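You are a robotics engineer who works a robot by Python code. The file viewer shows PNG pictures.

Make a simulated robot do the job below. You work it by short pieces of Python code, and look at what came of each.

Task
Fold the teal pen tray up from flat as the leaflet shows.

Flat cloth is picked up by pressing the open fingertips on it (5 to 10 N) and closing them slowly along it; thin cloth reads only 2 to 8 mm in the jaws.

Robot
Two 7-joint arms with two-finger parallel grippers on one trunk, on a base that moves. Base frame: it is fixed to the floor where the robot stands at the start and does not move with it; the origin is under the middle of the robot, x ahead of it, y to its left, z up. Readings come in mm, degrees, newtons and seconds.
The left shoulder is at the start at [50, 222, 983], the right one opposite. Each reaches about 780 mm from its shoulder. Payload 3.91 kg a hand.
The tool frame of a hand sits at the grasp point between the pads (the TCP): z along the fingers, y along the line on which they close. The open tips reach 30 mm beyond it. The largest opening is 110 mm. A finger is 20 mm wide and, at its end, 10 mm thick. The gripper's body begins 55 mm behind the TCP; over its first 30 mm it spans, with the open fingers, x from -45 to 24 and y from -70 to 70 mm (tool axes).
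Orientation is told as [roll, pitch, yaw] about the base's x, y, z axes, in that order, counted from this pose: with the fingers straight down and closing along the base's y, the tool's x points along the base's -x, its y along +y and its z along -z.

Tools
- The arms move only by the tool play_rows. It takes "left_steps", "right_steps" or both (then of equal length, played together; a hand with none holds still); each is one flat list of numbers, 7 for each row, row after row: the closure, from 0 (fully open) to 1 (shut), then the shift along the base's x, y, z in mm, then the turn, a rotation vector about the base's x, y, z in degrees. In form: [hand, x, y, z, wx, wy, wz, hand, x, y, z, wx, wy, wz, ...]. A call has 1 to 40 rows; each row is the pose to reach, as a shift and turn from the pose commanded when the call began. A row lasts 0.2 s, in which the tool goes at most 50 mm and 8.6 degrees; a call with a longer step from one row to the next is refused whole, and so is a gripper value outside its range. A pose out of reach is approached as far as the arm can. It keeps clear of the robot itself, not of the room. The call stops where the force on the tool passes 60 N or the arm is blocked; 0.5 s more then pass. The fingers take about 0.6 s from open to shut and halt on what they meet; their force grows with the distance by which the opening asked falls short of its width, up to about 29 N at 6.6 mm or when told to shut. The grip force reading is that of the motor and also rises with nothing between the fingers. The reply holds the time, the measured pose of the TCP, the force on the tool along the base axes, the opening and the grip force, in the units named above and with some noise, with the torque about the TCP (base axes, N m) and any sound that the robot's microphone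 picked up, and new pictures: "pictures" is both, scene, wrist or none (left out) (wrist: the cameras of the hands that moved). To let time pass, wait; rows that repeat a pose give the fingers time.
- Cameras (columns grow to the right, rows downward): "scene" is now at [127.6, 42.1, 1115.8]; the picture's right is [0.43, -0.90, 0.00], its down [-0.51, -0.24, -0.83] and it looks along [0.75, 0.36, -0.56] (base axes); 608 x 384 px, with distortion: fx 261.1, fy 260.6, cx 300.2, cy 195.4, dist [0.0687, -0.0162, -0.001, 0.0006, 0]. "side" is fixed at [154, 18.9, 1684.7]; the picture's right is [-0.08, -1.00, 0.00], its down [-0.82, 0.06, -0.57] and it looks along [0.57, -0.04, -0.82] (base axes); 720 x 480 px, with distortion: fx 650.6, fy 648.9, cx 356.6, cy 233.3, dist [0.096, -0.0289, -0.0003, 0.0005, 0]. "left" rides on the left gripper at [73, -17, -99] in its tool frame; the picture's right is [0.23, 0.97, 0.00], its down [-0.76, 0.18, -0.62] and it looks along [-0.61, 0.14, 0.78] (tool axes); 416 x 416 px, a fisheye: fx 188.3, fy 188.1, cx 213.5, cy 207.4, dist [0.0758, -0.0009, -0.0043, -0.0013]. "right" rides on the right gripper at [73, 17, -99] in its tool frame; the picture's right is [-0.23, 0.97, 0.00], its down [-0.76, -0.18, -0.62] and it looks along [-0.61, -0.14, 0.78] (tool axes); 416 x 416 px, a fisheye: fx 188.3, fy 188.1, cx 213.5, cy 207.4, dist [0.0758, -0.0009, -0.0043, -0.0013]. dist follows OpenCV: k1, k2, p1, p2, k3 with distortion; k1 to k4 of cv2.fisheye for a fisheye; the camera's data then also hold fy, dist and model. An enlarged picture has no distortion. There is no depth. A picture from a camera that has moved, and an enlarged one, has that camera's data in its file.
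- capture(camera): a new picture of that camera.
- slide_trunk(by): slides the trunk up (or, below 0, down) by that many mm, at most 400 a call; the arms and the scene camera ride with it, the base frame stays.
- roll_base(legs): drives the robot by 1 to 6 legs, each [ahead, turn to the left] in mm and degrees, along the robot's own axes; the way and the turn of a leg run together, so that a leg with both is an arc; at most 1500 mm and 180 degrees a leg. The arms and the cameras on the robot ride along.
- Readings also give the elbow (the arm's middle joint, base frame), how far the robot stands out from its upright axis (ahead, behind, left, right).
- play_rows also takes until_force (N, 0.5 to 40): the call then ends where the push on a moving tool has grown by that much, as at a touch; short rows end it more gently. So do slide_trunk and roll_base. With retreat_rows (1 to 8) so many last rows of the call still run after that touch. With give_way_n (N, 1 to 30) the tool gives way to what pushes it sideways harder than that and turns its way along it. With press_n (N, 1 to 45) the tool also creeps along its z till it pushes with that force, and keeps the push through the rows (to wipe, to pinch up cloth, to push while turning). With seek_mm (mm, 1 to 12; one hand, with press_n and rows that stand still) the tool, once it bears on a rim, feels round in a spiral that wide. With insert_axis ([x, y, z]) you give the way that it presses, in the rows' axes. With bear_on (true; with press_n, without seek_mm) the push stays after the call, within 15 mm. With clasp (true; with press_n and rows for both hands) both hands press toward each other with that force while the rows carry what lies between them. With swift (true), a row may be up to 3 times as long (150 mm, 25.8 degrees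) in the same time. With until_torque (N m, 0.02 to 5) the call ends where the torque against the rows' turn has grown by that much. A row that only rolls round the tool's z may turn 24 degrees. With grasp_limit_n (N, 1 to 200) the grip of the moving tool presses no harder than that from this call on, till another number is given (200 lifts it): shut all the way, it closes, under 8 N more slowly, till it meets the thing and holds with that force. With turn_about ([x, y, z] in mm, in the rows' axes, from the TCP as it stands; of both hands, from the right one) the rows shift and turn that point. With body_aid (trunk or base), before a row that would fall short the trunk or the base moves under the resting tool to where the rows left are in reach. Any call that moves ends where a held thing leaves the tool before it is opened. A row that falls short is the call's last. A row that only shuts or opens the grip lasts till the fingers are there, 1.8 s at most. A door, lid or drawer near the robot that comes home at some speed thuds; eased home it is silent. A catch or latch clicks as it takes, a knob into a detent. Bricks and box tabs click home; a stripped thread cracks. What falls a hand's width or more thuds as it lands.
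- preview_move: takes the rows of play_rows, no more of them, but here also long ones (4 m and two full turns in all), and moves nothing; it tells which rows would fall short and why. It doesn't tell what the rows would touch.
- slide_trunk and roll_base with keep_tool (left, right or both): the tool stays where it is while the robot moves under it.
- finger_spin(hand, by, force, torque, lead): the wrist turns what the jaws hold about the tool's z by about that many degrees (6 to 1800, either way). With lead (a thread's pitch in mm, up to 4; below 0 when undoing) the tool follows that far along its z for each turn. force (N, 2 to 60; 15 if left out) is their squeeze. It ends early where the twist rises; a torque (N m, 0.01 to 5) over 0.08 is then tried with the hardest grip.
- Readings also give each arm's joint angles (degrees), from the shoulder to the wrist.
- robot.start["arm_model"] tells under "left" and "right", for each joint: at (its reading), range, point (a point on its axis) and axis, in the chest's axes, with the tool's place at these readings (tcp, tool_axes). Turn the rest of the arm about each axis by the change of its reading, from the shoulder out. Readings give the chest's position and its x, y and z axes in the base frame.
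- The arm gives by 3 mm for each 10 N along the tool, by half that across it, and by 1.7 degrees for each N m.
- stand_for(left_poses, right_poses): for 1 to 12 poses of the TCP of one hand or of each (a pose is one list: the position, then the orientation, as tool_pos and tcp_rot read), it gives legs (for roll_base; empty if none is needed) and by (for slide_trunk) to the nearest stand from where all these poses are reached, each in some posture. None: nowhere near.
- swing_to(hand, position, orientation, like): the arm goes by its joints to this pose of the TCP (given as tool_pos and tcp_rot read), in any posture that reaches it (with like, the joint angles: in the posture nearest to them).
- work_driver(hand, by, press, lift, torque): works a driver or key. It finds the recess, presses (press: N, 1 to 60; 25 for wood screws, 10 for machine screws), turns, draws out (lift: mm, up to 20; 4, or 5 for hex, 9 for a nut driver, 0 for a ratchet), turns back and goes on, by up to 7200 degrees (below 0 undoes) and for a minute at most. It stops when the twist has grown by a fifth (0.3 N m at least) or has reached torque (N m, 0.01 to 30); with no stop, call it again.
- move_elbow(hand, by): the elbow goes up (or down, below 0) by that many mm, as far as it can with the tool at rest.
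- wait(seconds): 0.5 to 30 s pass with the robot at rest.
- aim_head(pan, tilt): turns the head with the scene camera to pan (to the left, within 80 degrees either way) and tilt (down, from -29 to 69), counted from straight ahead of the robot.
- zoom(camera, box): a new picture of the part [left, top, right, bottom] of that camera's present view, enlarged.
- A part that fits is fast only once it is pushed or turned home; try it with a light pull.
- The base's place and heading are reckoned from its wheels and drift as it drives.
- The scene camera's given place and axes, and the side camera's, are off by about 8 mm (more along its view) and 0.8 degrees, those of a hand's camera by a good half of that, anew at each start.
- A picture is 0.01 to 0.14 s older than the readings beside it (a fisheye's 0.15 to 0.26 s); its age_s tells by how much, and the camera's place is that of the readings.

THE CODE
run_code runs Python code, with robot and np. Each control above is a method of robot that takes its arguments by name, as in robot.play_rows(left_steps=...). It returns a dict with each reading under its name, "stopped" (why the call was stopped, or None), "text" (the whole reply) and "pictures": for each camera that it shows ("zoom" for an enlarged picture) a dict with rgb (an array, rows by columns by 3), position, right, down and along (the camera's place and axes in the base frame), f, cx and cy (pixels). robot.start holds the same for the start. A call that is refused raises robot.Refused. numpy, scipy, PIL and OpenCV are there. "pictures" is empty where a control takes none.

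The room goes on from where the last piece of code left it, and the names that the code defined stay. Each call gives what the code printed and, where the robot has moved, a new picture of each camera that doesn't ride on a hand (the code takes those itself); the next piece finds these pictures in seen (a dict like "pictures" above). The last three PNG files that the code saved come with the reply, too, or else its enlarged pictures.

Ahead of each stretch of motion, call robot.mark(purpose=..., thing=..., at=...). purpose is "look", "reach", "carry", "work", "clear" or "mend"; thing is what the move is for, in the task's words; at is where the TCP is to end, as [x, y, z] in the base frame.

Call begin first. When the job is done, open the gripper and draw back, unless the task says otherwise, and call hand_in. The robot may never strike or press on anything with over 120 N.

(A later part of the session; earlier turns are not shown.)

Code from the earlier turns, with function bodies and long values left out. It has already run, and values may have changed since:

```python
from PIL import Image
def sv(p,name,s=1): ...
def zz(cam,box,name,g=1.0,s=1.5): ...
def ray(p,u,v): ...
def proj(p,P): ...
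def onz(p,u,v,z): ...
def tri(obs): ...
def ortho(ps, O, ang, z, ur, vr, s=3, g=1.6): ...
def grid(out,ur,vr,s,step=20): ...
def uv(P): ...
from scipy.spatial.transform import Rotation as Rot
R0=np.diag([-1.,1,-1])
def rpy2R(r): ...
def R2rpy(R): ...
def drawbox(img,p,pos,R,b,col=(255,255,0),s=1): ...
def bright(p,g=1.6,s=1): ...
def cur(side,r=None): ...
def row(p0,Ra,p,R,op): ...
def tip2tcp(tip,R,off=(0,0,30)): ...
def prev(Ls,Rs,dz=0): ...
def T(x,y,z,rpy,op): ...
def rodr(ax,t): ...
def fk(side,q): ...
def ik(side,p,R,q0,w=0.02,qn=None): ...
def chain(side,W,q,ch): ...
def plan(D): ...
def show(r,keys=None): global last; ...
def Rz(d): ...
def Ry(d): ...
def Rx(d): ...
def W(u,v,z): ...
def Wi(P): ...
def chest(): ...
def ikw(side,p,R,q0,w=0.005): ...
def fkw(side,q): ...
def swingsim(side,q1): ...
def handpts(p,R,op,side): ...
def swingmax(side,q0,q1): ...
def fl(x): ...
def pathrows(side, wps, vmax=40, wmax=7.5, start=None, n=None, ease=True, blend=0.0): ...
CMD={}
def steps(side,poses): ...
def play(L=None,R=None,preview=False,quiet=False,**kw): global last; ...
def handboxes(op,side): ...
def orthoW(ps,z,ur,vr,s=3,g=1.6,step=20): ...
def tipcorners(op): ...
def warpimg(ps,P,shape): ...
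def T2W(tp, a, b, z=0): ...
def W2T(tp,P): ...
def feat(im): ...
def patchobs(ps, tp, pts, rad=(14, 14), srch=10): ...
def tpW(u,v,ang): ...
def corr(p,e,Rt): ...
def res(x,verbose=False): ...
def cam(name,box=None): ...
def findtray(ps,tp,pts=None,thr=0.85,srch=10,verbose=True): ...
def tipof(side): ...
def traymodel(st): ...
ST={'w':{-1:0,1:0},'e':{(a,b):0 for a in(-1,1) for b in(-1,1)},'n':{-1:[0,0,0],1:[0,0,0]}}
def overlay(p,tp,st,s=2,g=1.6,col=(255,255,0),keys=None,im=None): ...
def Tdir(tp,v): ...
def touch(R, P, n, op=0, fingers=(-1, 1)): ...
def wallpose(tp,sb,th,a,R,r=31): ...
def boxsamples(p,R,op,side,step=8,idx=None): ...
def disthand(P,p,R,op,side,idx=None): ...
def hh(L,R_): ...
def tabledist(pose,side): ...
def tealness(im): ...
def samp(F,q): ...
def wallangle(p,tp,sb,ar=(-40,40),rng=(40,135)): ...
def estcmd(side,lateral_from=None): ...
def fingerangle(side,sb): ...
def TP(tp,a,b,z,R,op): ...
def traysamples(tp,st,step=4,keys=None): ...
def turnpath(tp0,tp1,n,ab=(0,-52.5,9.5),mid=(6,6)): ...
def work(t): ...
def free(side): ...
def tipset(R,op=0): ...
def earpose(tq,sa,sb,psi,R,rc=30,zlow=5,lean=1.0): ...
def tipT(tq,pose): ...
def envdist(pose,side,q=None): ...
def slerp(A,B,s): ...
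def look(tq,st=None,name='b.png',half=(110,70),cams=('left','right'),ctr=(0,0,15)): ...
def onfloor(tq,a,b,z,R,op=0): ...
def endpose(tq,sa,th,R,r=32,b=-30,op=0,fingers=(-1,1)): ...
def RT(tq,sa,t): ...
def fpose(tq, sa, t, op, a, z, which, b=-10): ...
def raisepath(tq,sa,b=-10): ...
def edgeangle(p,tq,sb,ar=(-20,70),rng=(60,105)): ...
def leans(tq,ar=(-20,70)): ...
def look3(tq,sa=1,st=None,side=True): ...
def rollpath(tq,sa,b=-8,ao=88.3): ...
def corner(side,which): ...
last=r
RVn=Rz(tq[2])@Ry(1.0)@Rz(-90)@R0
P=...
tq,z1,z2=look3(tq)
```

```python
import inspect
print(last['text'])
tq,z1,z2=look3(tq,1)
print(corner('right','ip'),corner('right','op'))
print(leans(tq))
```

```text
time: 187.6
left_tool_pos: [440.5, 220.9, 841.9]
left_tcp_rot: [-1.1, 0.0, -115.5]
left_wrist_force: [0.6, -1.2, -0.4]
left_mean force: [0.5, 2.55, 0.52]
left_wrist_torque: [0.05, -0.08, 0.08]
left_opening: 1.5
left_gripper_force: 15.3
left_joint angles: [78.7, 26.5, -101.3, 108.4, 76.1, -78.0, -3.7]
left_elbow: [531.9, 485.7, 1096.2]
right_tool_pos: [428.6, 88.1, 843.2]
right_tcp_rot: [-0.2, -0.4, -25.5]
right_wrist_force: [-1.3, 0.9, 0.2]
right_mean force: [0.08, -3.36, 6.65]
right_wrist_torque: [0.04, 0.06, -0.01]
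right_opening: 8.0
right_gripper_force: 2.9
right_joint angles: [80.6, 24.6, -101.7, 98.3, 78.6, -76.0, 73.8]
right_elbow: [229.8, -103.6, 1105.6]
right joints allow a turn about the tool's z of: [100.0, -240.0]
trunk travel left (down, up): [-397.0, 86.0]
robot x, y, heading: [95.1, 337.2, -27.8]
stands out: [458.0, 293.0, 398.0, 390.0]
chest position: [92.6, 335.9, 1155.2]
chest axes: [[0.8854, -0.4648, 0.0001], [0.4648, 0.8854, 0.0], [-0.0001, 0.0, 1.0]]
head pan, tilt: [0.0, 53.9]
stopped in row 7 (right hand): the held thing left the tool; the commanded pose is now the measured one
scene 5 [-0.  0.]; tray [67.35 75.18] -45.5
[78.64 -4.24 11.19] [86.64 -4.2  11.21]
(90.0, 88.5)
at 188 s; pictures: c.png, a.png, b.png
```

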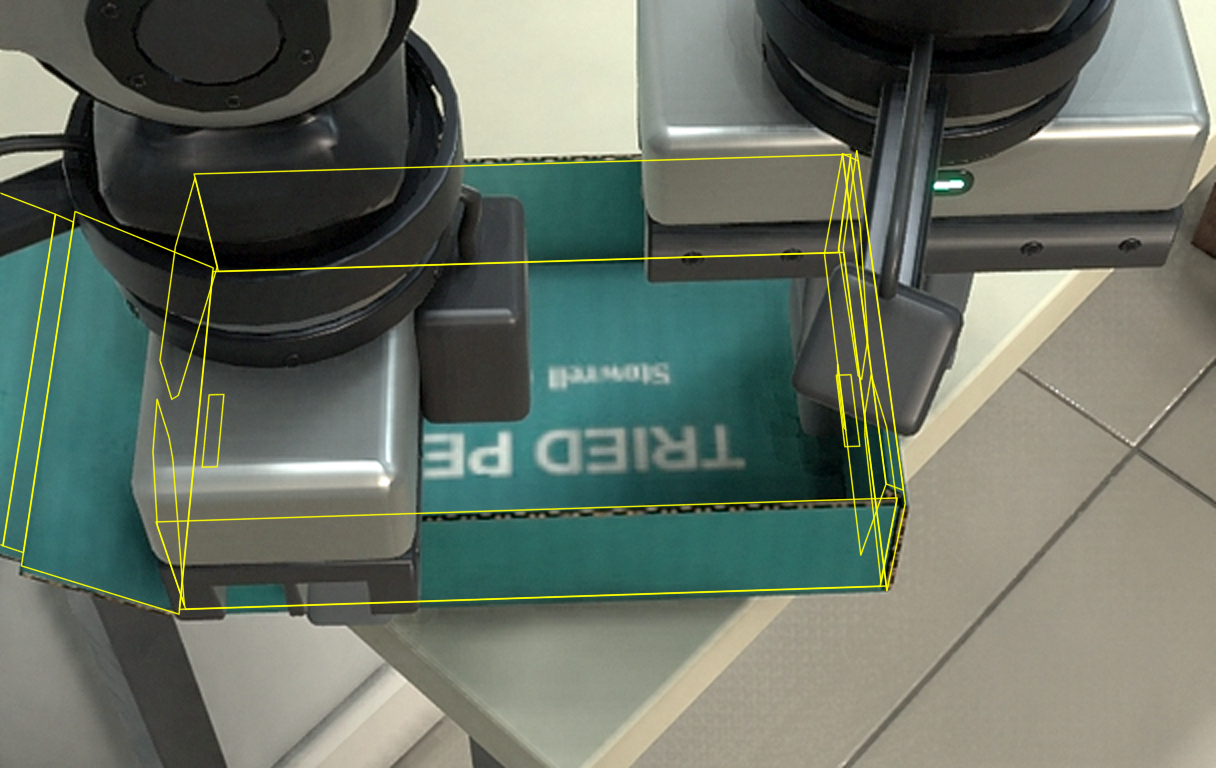

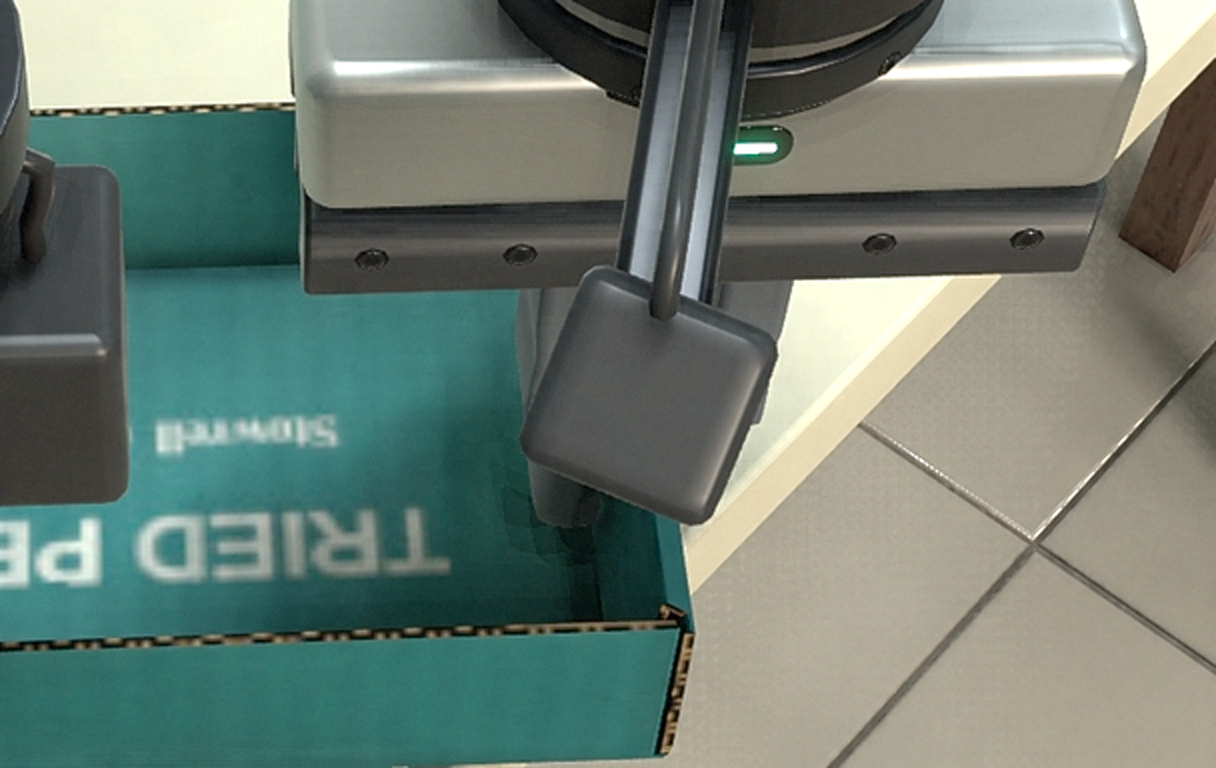

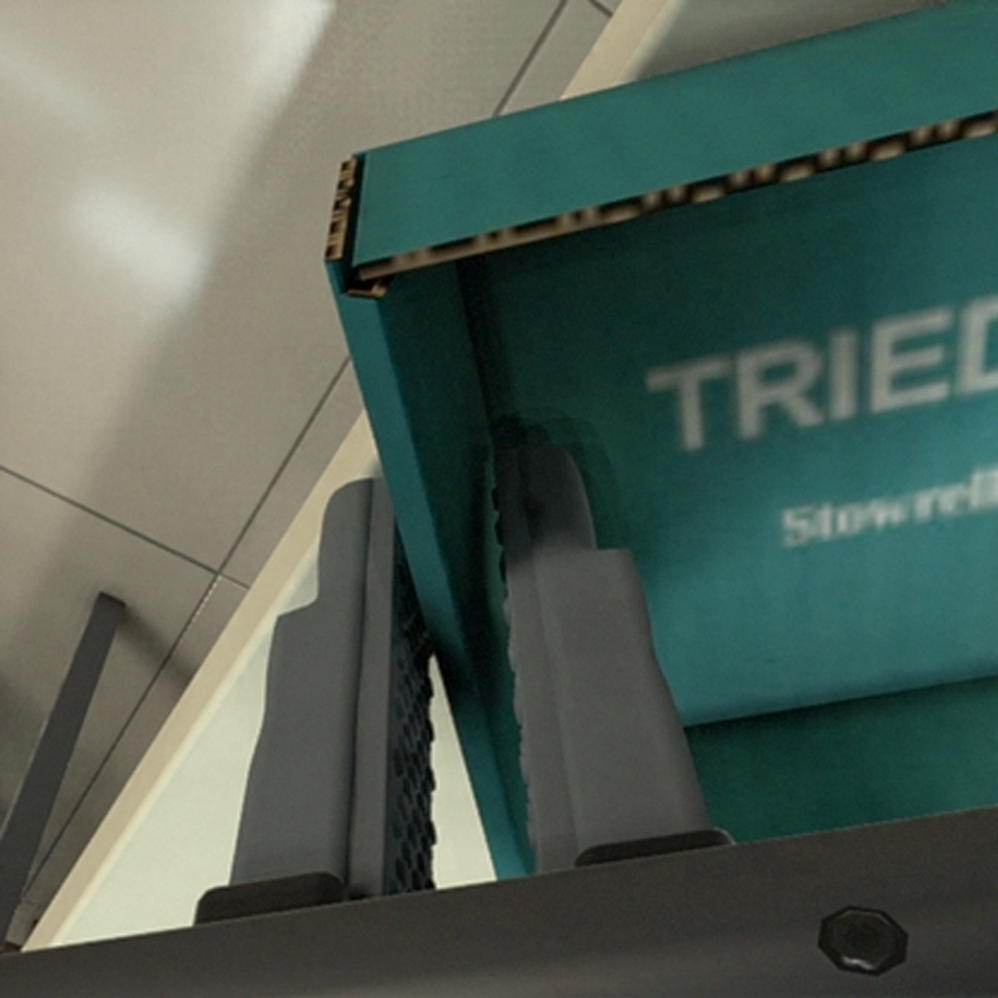

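```python
p,R,op=free('right')
R1=RT(tq,1,0)
g=TP(tq,82.9,-4,11,R1,0)
robot.mark(purpose='work',thing='right inner wall: press it out against the ears',at=list(map(float,g[0])))
r=play(R=[(g[0],R1,0),(g[0],R1,0),(g[0],R1,0)],grasp_limit_n=12,quiet=True)
print(r['text'])
print(corner('right','ip'),corner('right','op'))
tq,z1,z2=look3(tq,1)
```

```text
time: 188.6
left_tool_pos: [440.9, 221.2, 842.0]
left_tcp_rot: [-1.2, 0.0, -115.5]
left_wrist_force: [0.4, 0.3, -0.3]
left_mean force: [0.84, -0.17, 0.64]
left_wrist_torque: [0.01, 0.0, 0.01]
left_opening: 1.5
left_gripper_force: 15.4
left_joint angles: [78.7, 26.6, -101.3, 108.4, 76.2, -78.0, -3.7]
left_elbow: [531.9, 485.7, 1096.2]
right_tool_pos: [426.8, 88.0, 841.1]
right_tcp_rot: [-0.1, -0.1, -25.7]
right_wrist_force: [0.2, 0.8, -0.2]
right_mean force: [-0.13, 0.3, 0.06]
right_wrist_torque: [-0.08, -0.02, 0.01]
right_opening: 5.3
right_gripper_force: 11.7
right_joint angles: [80.5, 24.7, -101.5, 98.1, 78.8, -76.1, 73.7]
right_elbow: [224.9, -100.0, 1106.0]
right joints allow a turn about the tool's z of: [100.0, -240.0]
trunk travel left (down, up): [-397.0, 86.0]
robot x, y, heading: [95.2, 337.2, -27.8]
stands out: [458.0, 293.0, 398.0, 391.0]
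chest position: [92.6, 335.9, 1155.3]
chest axes: [[0.8854, -0.4648, 0.0], [0.4648, 0.8854, 0.0], [0.0, 0.0, 1.0]]
head pan, tilt: [0.0, 53.9]
[80.81 -5.96  9.1 ] [86.11 -5.95  9.1 ]
scene 5 [-0.3 -0.3]; tray [66.9  75.21] -45.3
at 189 s; pictures: scene, side, c.png, a.png, b.png
```

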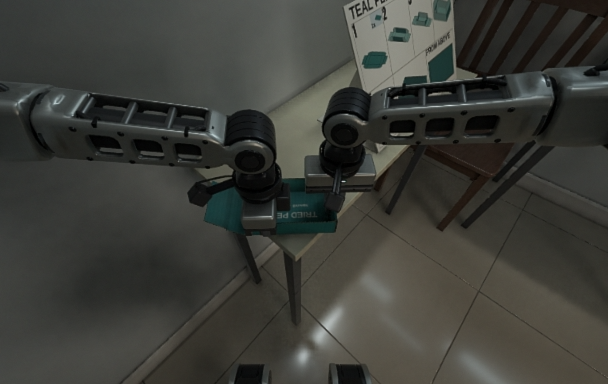

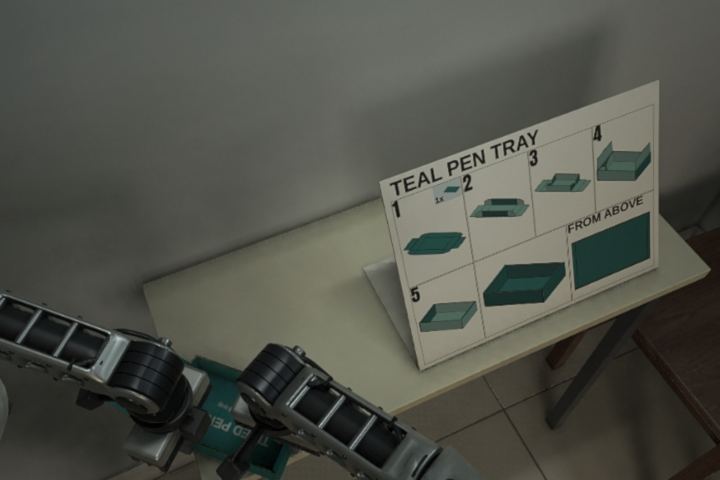

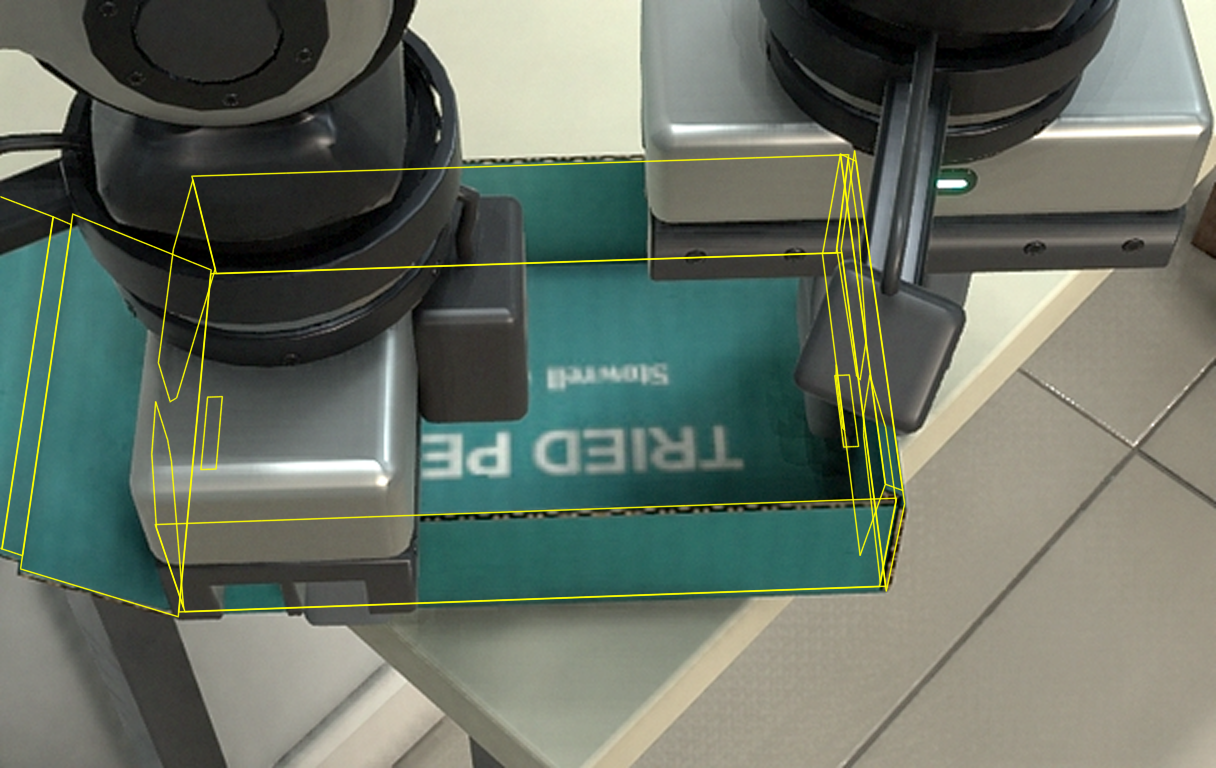

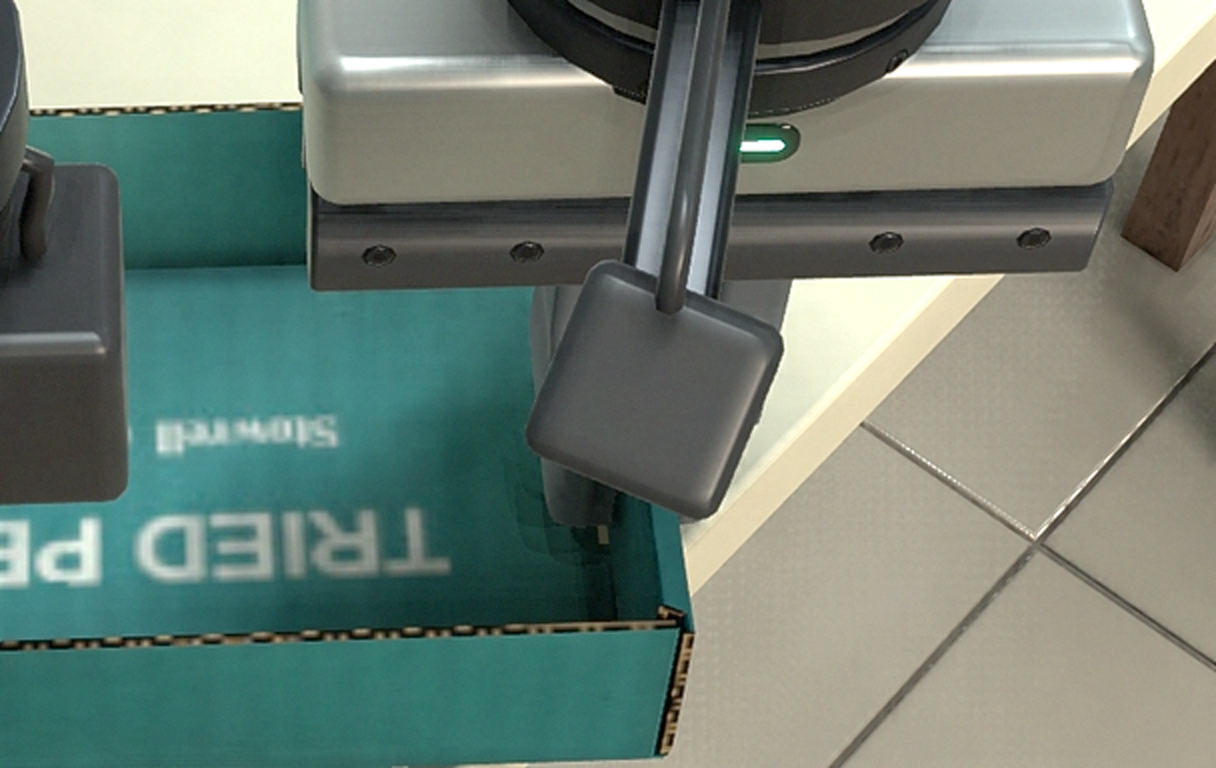

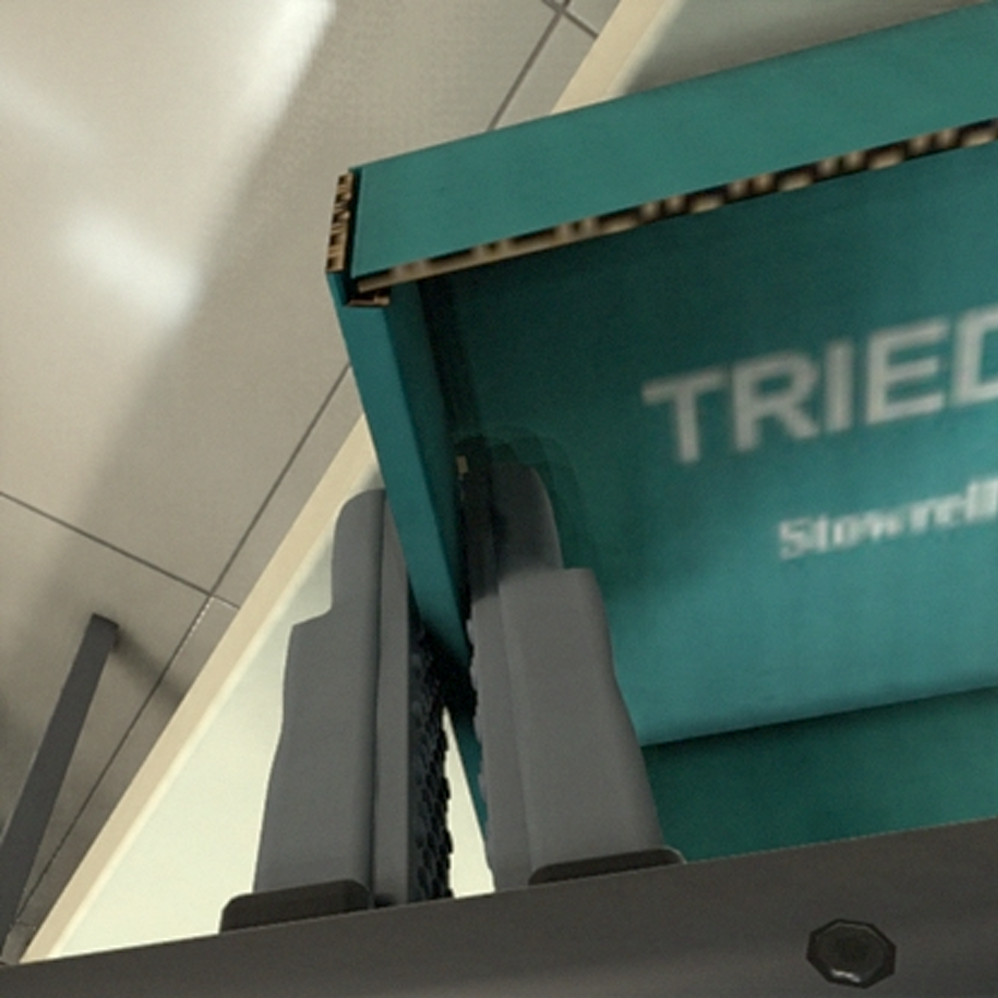

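```python
print([k for k in r.keys()])
sc_=cam('scene');q2=proj(sc_,T2W(tq,81,-25,15))[0];z1=cam('scene',[q2[0]-24,q2[1]-16,q2[0]+24,q2[1]+16]);Image.fromarray(bright(z1,2.6,2)).save('a.png')
pr=cam('right');q2=proj(pr,T2W(tq,81,-30,20))[0];z2=cam('right',[q2[0]-36,q2[1]-36,q2[0]+36,q2[1]+36]);Image.fromarray(bright(z2,2.6,2.4)).save('b.png')
pl=cam('left');q2=proj(pl,T2W(tq,81,0,20))[0];print(q2);z3=cam('left',[q2[0]-50,q2[1]-50,q2[0]+50,q2[1]+50]);Image.fromarray(bright(z3,2.6,2.4)).save('c.png')
```

```text
['stopped', 'text', 'time', 'left_tool_pos', 'left_tcp_rot', 'left_wrist_force', 'left_mean force', 'left_wrist_torque', 'left_opening', 'left_gripper_force', 'left_joint angles', 'left_elbow', 'right_tool_pos', 'right_tcp_rot', 'right_wrist_force', 'right_mean force', 'right_wrist_torque', 'right_opening', 'right_gripper_force', 'right_joint angles', 'right_elbow', "right joints allow a turn about the tool's z of", 'trunk travel left (down, up)', 'robot x, y, heading', 'stands out', 'chest position', 'chest axes', 'head pan, tilt', 'pictures']
[234.48 282.12]
at 189 s; pictures: a.png, b.png, c.png
```

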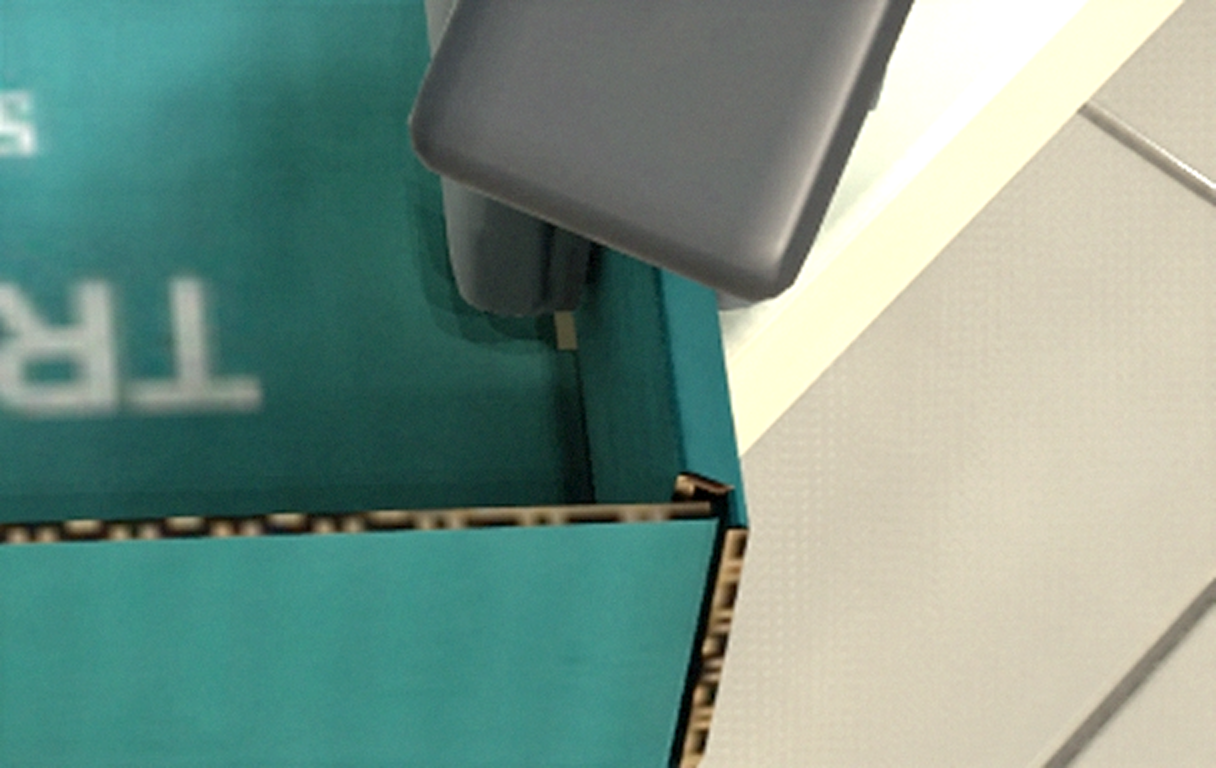

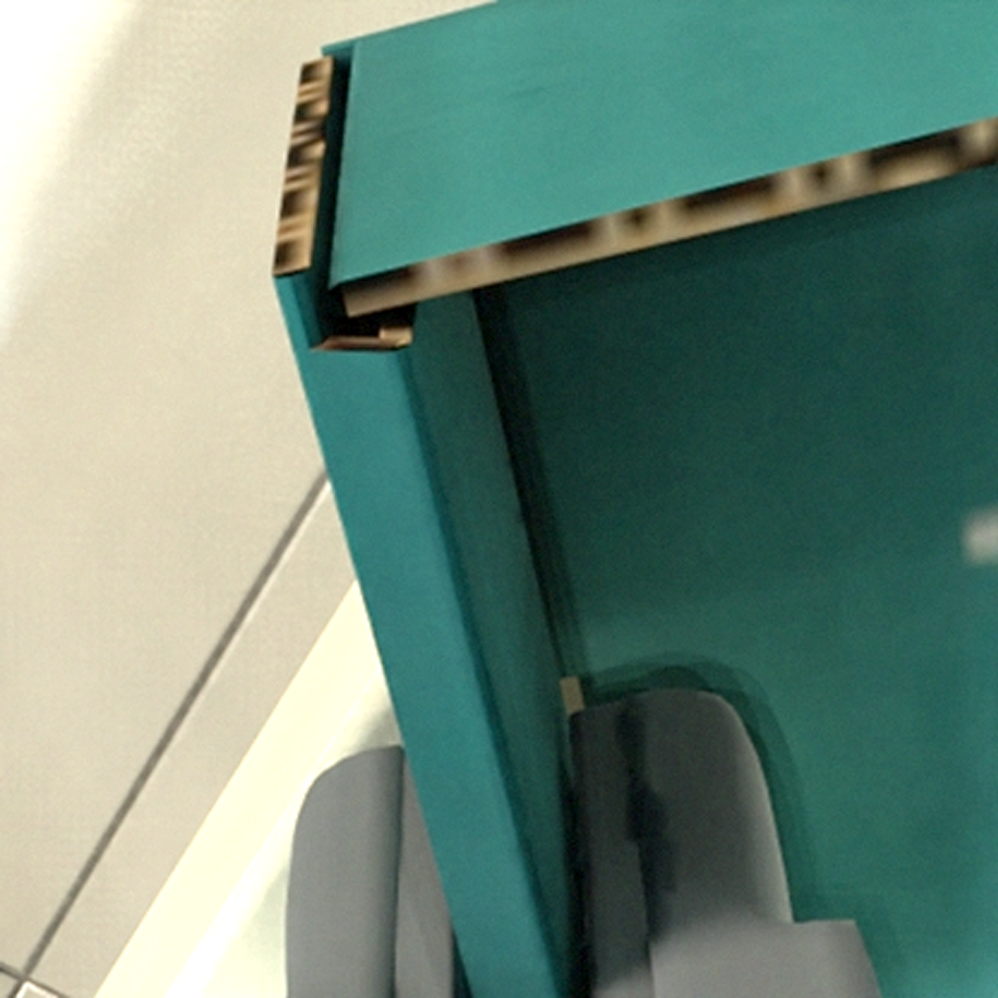

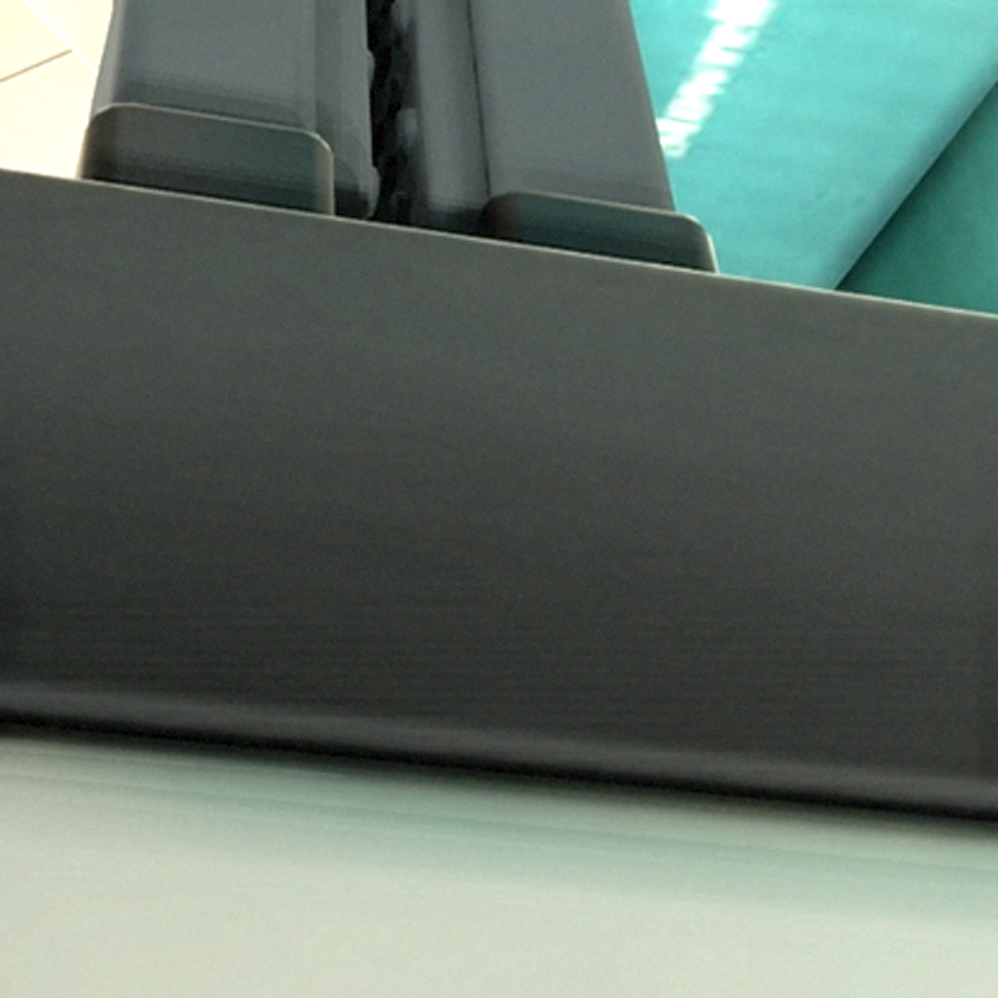

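```python
p0,R1=CMD['right']
rows=[(p0-[0,0,d],R1,0) for d in (2,4,6,7.5,8.5,8.5,8.5)]
robot.mark(purpose='work',thing='right inner wall: press its top down, tab into the slot',at=list(map(float,rows[-1][0])))
r=play(R=rows,quiet=True)
def brief(r):
    print('\n'.join(l for l in r['text'].split('\n') if not any(k in l for k in ('joint','elbow','chest','trunk travel','stands out','head pan','robot x'))))
brief(r)
print(corner('right','ip'),corner('right','op'))
def closeup(sa=1):
    h='right' if sa>0 else 'left'
    sc_=cam('scene');q2=proj(sc_,T2W(tq,sa*81,-25,15))[0];z1=cam('scene',[q2[0]-27,q2[1]-18,q2[0]+27,q2[1]+18]);Image.fromarray(bright(z1,2.6,2)).save('a.png')
    pr=cam(h);q2=proj(pr,T2W(tq,sa*81,-30,20))[0];z2=cam(h,[q2[0]-40,q2[1]-40,q2[0]+40,q2[1]+40]);Image.fromarray(bright(z2,2.6,2.4)).save('b.png')
    return z1,z2
z1,z2=closeup(1)
```

```text
time: 190.0
left_tool_pos: [440.5, 221.3, 841.8]
left_tcp_rot: [-1.0, 0.0, -115.5]
left_wrist_force: [1.8, -0.8, -0.3]
left_mean force: [1.26, -1.32, 0.32]
left_wrist_torque: [0.02, -0.05, 0.07]
left_opening: 1.5
left_gripper_force: 14.9
right_tool_pos: [428.1, 86.5, 841.0]
right_tcp_rot: [-0.1, -0.3, -25.7]
right_wrist_force: [-2.8, -2.0, 14.9]
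right_mean force: [-4.12, -1.27, 15.45]
right_wrist_torque: [-0.09, 0.06, 0.12]
right_opening: 5.4
right_gripper_force: 12.4
[81.87 -4.04  9.  ] [87.27 -4.05  9.01]
at 190 s; pictures: scene, side, a.png, b.png
```

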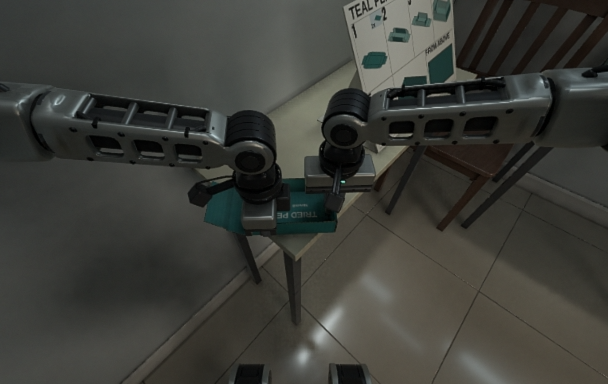

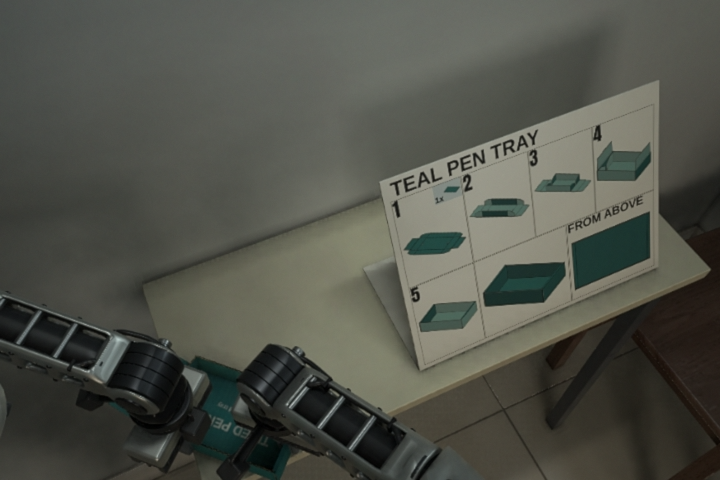

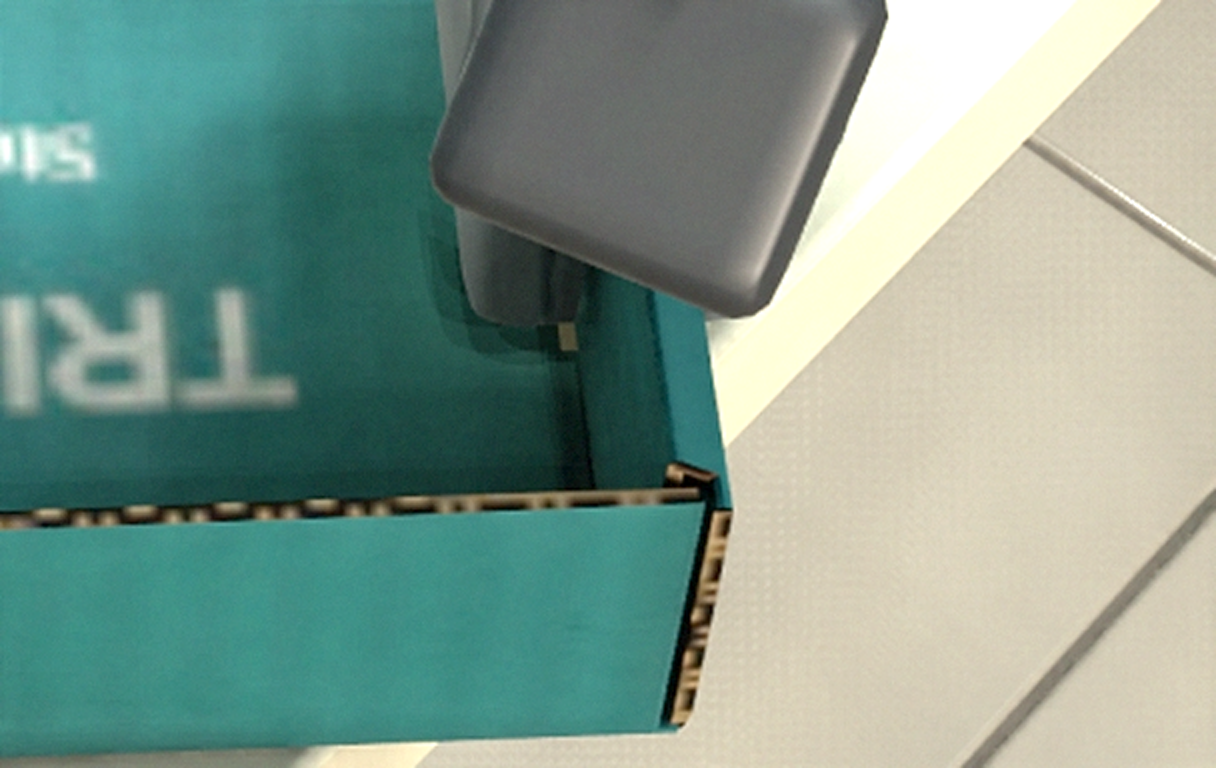

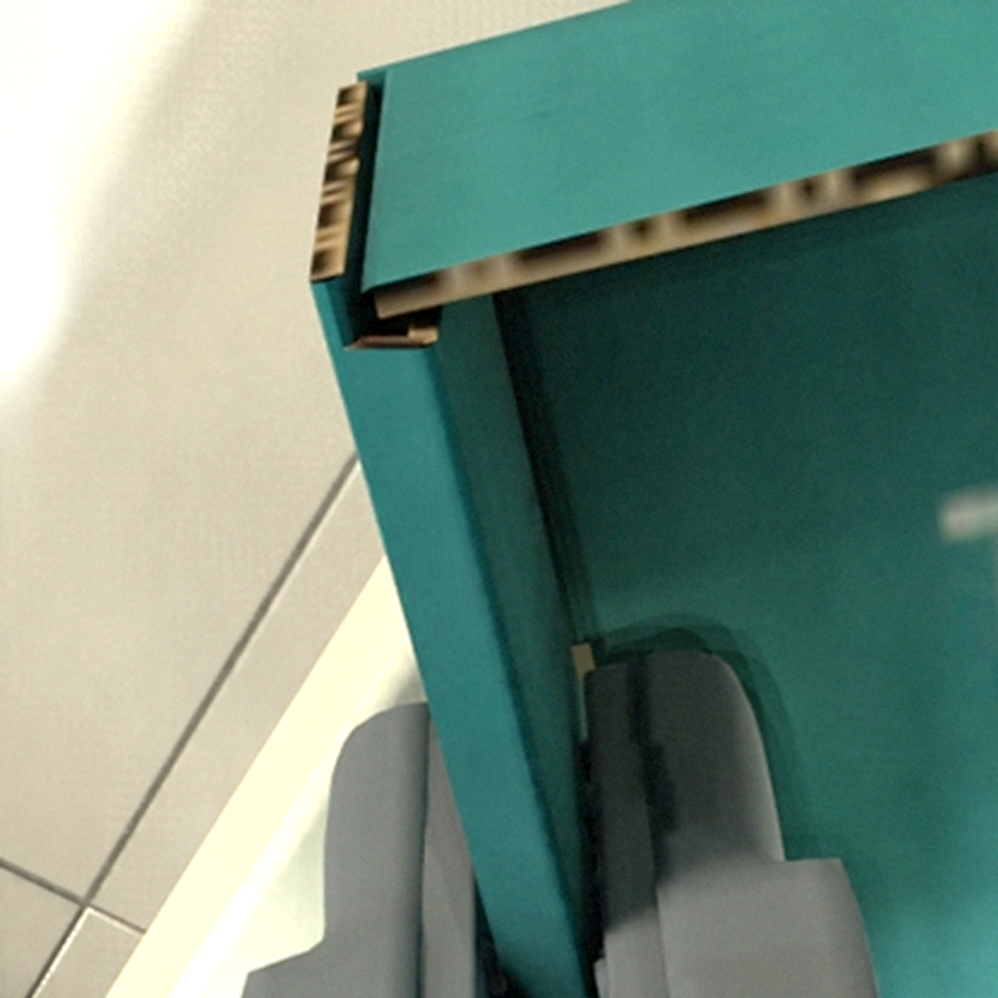

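```python
p0,R1=CMD['right']
piv=p0+R1@[0,0,14]
rows=[]
for t,d in ((1.5,1),(3,2.5),(4,4),(4,6),(4,8),(4,9.5),(4,9.5),(4,9.5)):
    Rt=RT(tq,1,t);rows.append((piv-Rt@[0,0,14]-[0,0,d],Rt,0))
Lp=(*cur('left'),1.5)
print(hh(Lp,(rows[-1][0]+[0,0,15],rows[-1][1],8)), W2T(tq,rows[-1][0]),tipT(tq,rows[-1]))
robot.mark(purpose='work',thing='right inner wall: press its top down, tab into the slot',at=list(map(float,rows[-1][0]+[0,0,12])))
r=play(R=rows,quiet=True)
brief(r)
print(corner('right','ip'),corner('right','op'))
z1,z2=closeup(1)
```

```text
28.89489286470948 [84.19 -4.02 22.97] [82.1  -4.02 -6.96]
time: 191.7
left_tool_pos: [440.8, 221.8, 841.6]
left_tcp_rot: [-1.0, 0.1, -115.5]
left_wrist_force: [0.0, -1.8, 0.8]
left_mean force: [0.58, -1.44, 1.4]
left_wrist_torque: [0.09, -0.12, 0.1]
left_opening: 1.5
left_gripper_force: 14.9
right_tool_pos: [429.0, 86.4, 831.0]
right_tcp_rot: [3.4, -0.2, -25.6]
right_wrist_force: [-1.5, -1.4, 15.9]
right_mean force: [-2.3, -1.27, 16.0]
right_wrist_torque: [-0.33, 0.14, 0.11]
right_opening: 7.5
right_gripper_force: 11.2
[78.69 -3.25 -0.72] [86.18 -3.25 -1.17]
at 192 s; pictures: scene, side, a.png, b.png
```

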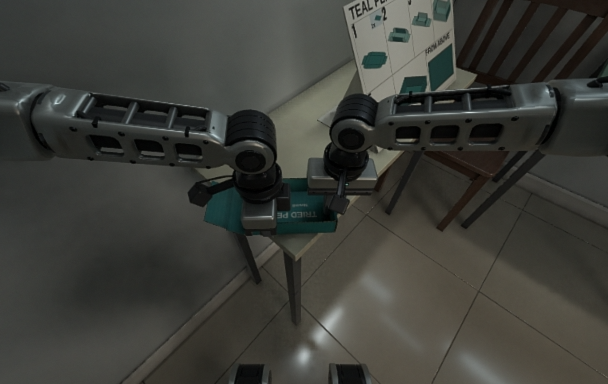

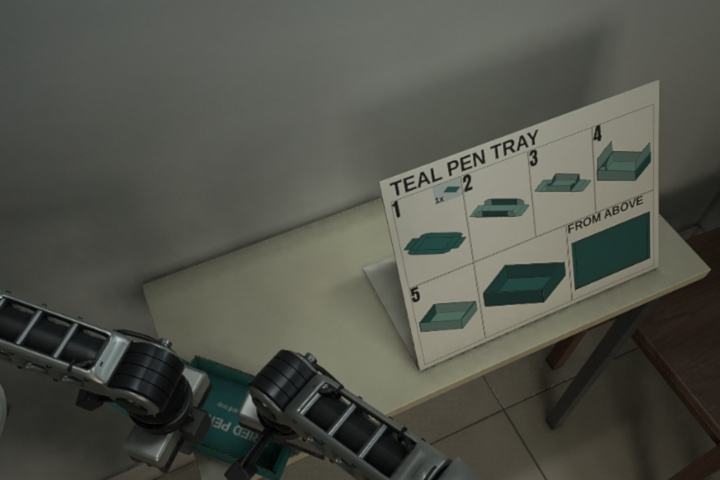

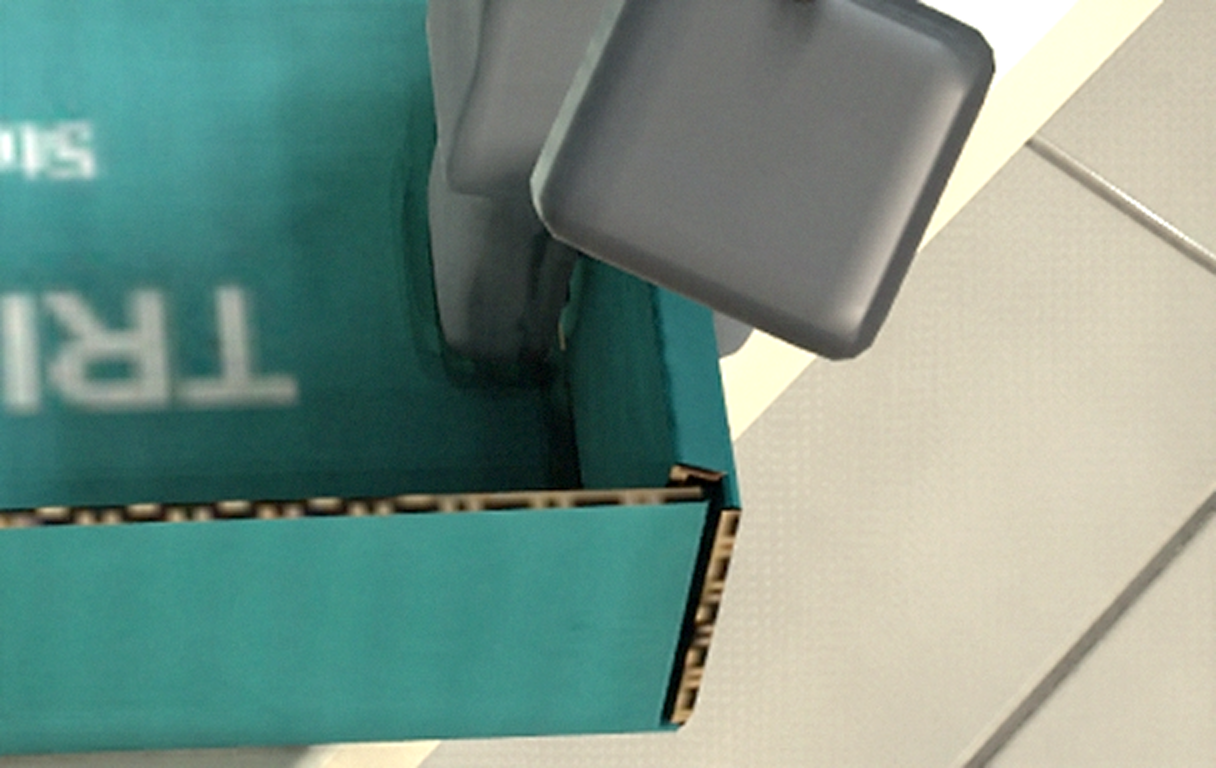

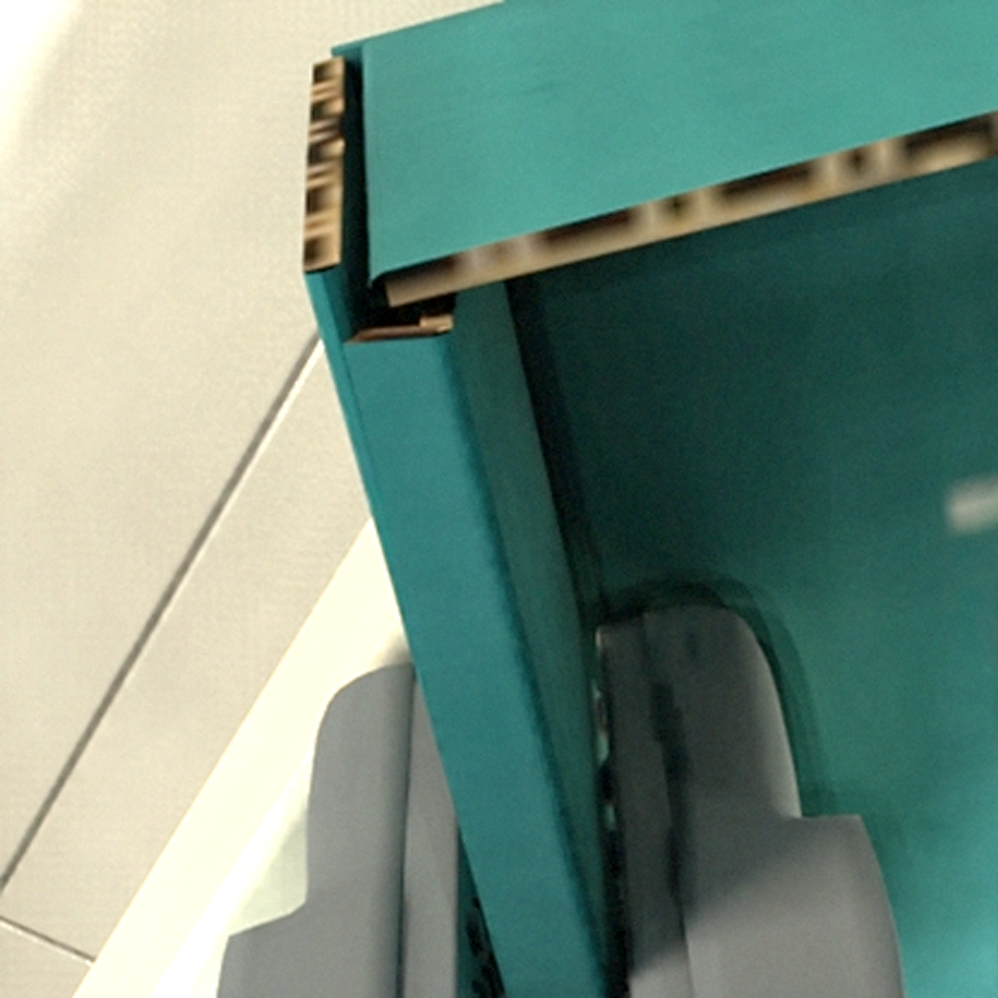

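```python
ea=T2W(tq,1,0,0)-T2W(tq,0,0,0);eb=T2W(tq,0,1,0)-T2W(tq,0,0,0)
def Rax(ax,d): return Rot.from_rotvec(np.radians(d)*np.array(ax)/np.linalg.norm(ax)).as_matrix()
print(RVn, cur('left')[1], ea, eb)
```

```text
[[ 0.43  0.9  -0.02]
 [ 0.9  -0.43  0.01]
 [ 0.   -0.02 -1.  ]] [[ 0.43  0.9  -0.02]
 [ 0.9  -0.43  0.01]
 [ 0.   -0.02 -1.  ]] [-0.43 -0.9   0.  ] [ 0.9  -0.43  0.  ]
at 192 s; pictures: none, as the robot has not moved
```

```python
print(handboxes(0,'left'))
RL0=RT(tq,1,0); RL0=Rz(-90)@RL0
print(np.round(RL0,2))
for br in (-4,-25):
  Rp=TP(tq,83.4,br,6,RT(tq,1,0),6)
  for psi in (0,-30,-60,-90):
    for lam in (25,35,45):
        Rl=Rax(ea,-lam)@Rz(psi)@RL0
        g=onfloor(tq,81,33,42,Rl,0)
        print(br,psi,lam,'hh',round(hh(g,Rp)),envdist(g,'left'))
```

```text
[((-10, 10), (0.0, 10.0), (0, 30)), ((-10, 10), (-10.0, -0.0), (0, 30)), ((-10, 10), (0.0, 15.0), (-55, 0)), ((-10, 10), (-15.0, -0.0), (-55, 0)), ((-24, 24), (-57, 57), (-115, -55)), ((-45, -20), (-19, 19), (-92, -55)), ((-38, 38), (-38, 38), (-160, -112)), ((58, 97), (-34, 3), (-128, -90)), ((24, 75), (-18.5, 5.5), (-125, -105)), ((-45, 45), (-45, 45), (-235, -160))]
[[ 0.43  0.9   0.  ]
 [ 0.9  -0.43  0.  ]
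 [ 0.    0.   -1.  ]]
-4 0 25 hh -9 (165, 38, 44)
-4 0 35 hh 1 (139, 13, 44)
-4 0 45 hh 10 (118, 0, 44)
-4 -30 25 hh -13 (166, 47, 44)
-4 -30 35 hh -3 (150, 18, 44)
-4 -30 45 hh 5 (130, 0, 44)
-4 -60 25 hh -5 (159, 48, 44)
-4 -60 35 hh 1 (144, 23, 44)
-4 -60 45 hh 7 (120, 3, 44)
-4 -90 25 hh -2 (165, 38, 44)
-4 -90 35 hh 8 (139, 13, 44)
-4 -90 45 hh 15 (118, 0, 44)
-25 0 25 hh 4 (165, 38, 44)
-25 0 35 hh 21 (139, 13, 44)
-25 0 45 hh 26 (118, 0, 44)
-25 -30 25 hh 0 (166, 47, 44)
-25 -30 35 hh 17 (150, 18, 44)
-25 -30 45 hh 22 (130, 0, 44)
-25 -60 25 hh 12 (159, 48, 44)
-25 -60 35 hh 18 (144, 23, 44)
-25 -60 45 hh 23 (120, 3, 44)
-25 -90 25 hh 16 (165, 38, 44)
-25 -90 35 hh 26 (139, 13, 44)
-25 -90 45 hh 29 (118, 0, 44)
at 192 s; pictures: none, as the robot has not moved
```

```python
res=[]
for br,rho in ((-10,15),(-10,25),(-20,15),(-20,25),(-25,0)):
  Rr=Rax(ea,rho)@RT(tq,1,0);Rp=onfloor(tq,83.4,br,5,Rr,6)
  for psi in (0,-45,-90):
    for phi in (0,30):
      for lam in (15,25,35):
        Rl=Rax(Rz(phi)@ea,-lam)@Rz(psi)@RL0
        g=onfloor(tq,81,30,42,Rl,0)
        res.append((br,rho,psi,phi,lam,round(hh(g,Rp)),envdist(g,'left')))
for x in res:
    if x[5]>=22 and x[6][1]>=35: print(x)
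```

```text
(-10, 15, 0, 30, 35, 26, (107, 78, 44))
(-10, 15, -45, 30, 35, 26, (120, 95, 44))
(-10, 15, -90, 0, 25, 24, (167, 41, 44))
(-10, 15, -90, 30, 35, 31, (107, 78, 44))
(-10, 25, 0, 0, 25, 35, (167, 41, 44))
(-10, 25, 0, 30, 25, 29, (140, 89, 44))
(-10, 25, 0, 30, 35, 36, (107, 78, 44))
(-10, 25, -45, 0, 25, 34, (165, 58, 44))
(-10, 25, -45, 30, 25, 33, (152, 107, 44))
(-10, 25, -45, 30, 35, 35, (120, 95, 44))
(-10, 25, -90, 0, 15, 26, (187, 72, 44))
(-10, 25, -90, 0, 25, 35, (167, 41, 44))
(-10, 25, -90, 30, 15, 23, (178, 100, 44))
(-10, 25, -90, 30, 25, 34, (140, 89, 44))
(-10, 25, -90, 30, 35, 36, (107, 78, 44))
(-20, 15, 0, 0, 25, 25, (167, 41, 44))
(-20, 15, 0, 30, 35, 35, (107, 78, 44))
(-20, 15, -45, 0, 25, 26, (165, 58, 44))
(-20, 15, -45, 30, 25, 29, (152, 107, 44))
(-20, 15, -45, 30, 35, 34, (120, 95, 44))
(-20, 15, -90, 0, 25, 33, (167, 41, 44))
(-20, 15, -90, 30, 25, 28, (140, 89, 44))
(-20, 15, -90, 30, 35, 40, (107, 78, 44))
(-20, 25, 0, 0, 15, 26, (195, 72, 44))
(-20, 25, 0, 0, 25, 44, (167, 41, 44))
(-20, 25, 0, 30, 15, 22, (178, 101, 44))
(-20, 25, 0, 30, 25, 38, (140, 89, 44))
(-20, 25, 0, 30, 35, 45, (107, 78, 44))
(-20, 25, -45, 0, 15, 27, (181, 90, 44))
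(-20, 25, -45, 0, 25, 43, (165, 58, 44))
(-20, 25, -45, 30, 15, 28, (172, 114, 44))
(-20, 25, -45, 30, 25, 42, (152, 107, 44))
(-20, 25, -45, 30, 35, 44, (120, 95, 44))
(-20, 25, -90, 0, 15, 35, (187, 72, 44))
(-20, 25, -90, 0, 25, 45, (167, 41, 44))
(-20, 25, -90, 30, 15, 32, (178, 100, 44))
(-20, 25, -90, 30, 25, 43, (140, 89, 44))
(-20, 25, -90, 30, 35, 45, (107, 78, 44))
at 192 s; pictures: none, as the robot has not moved
```

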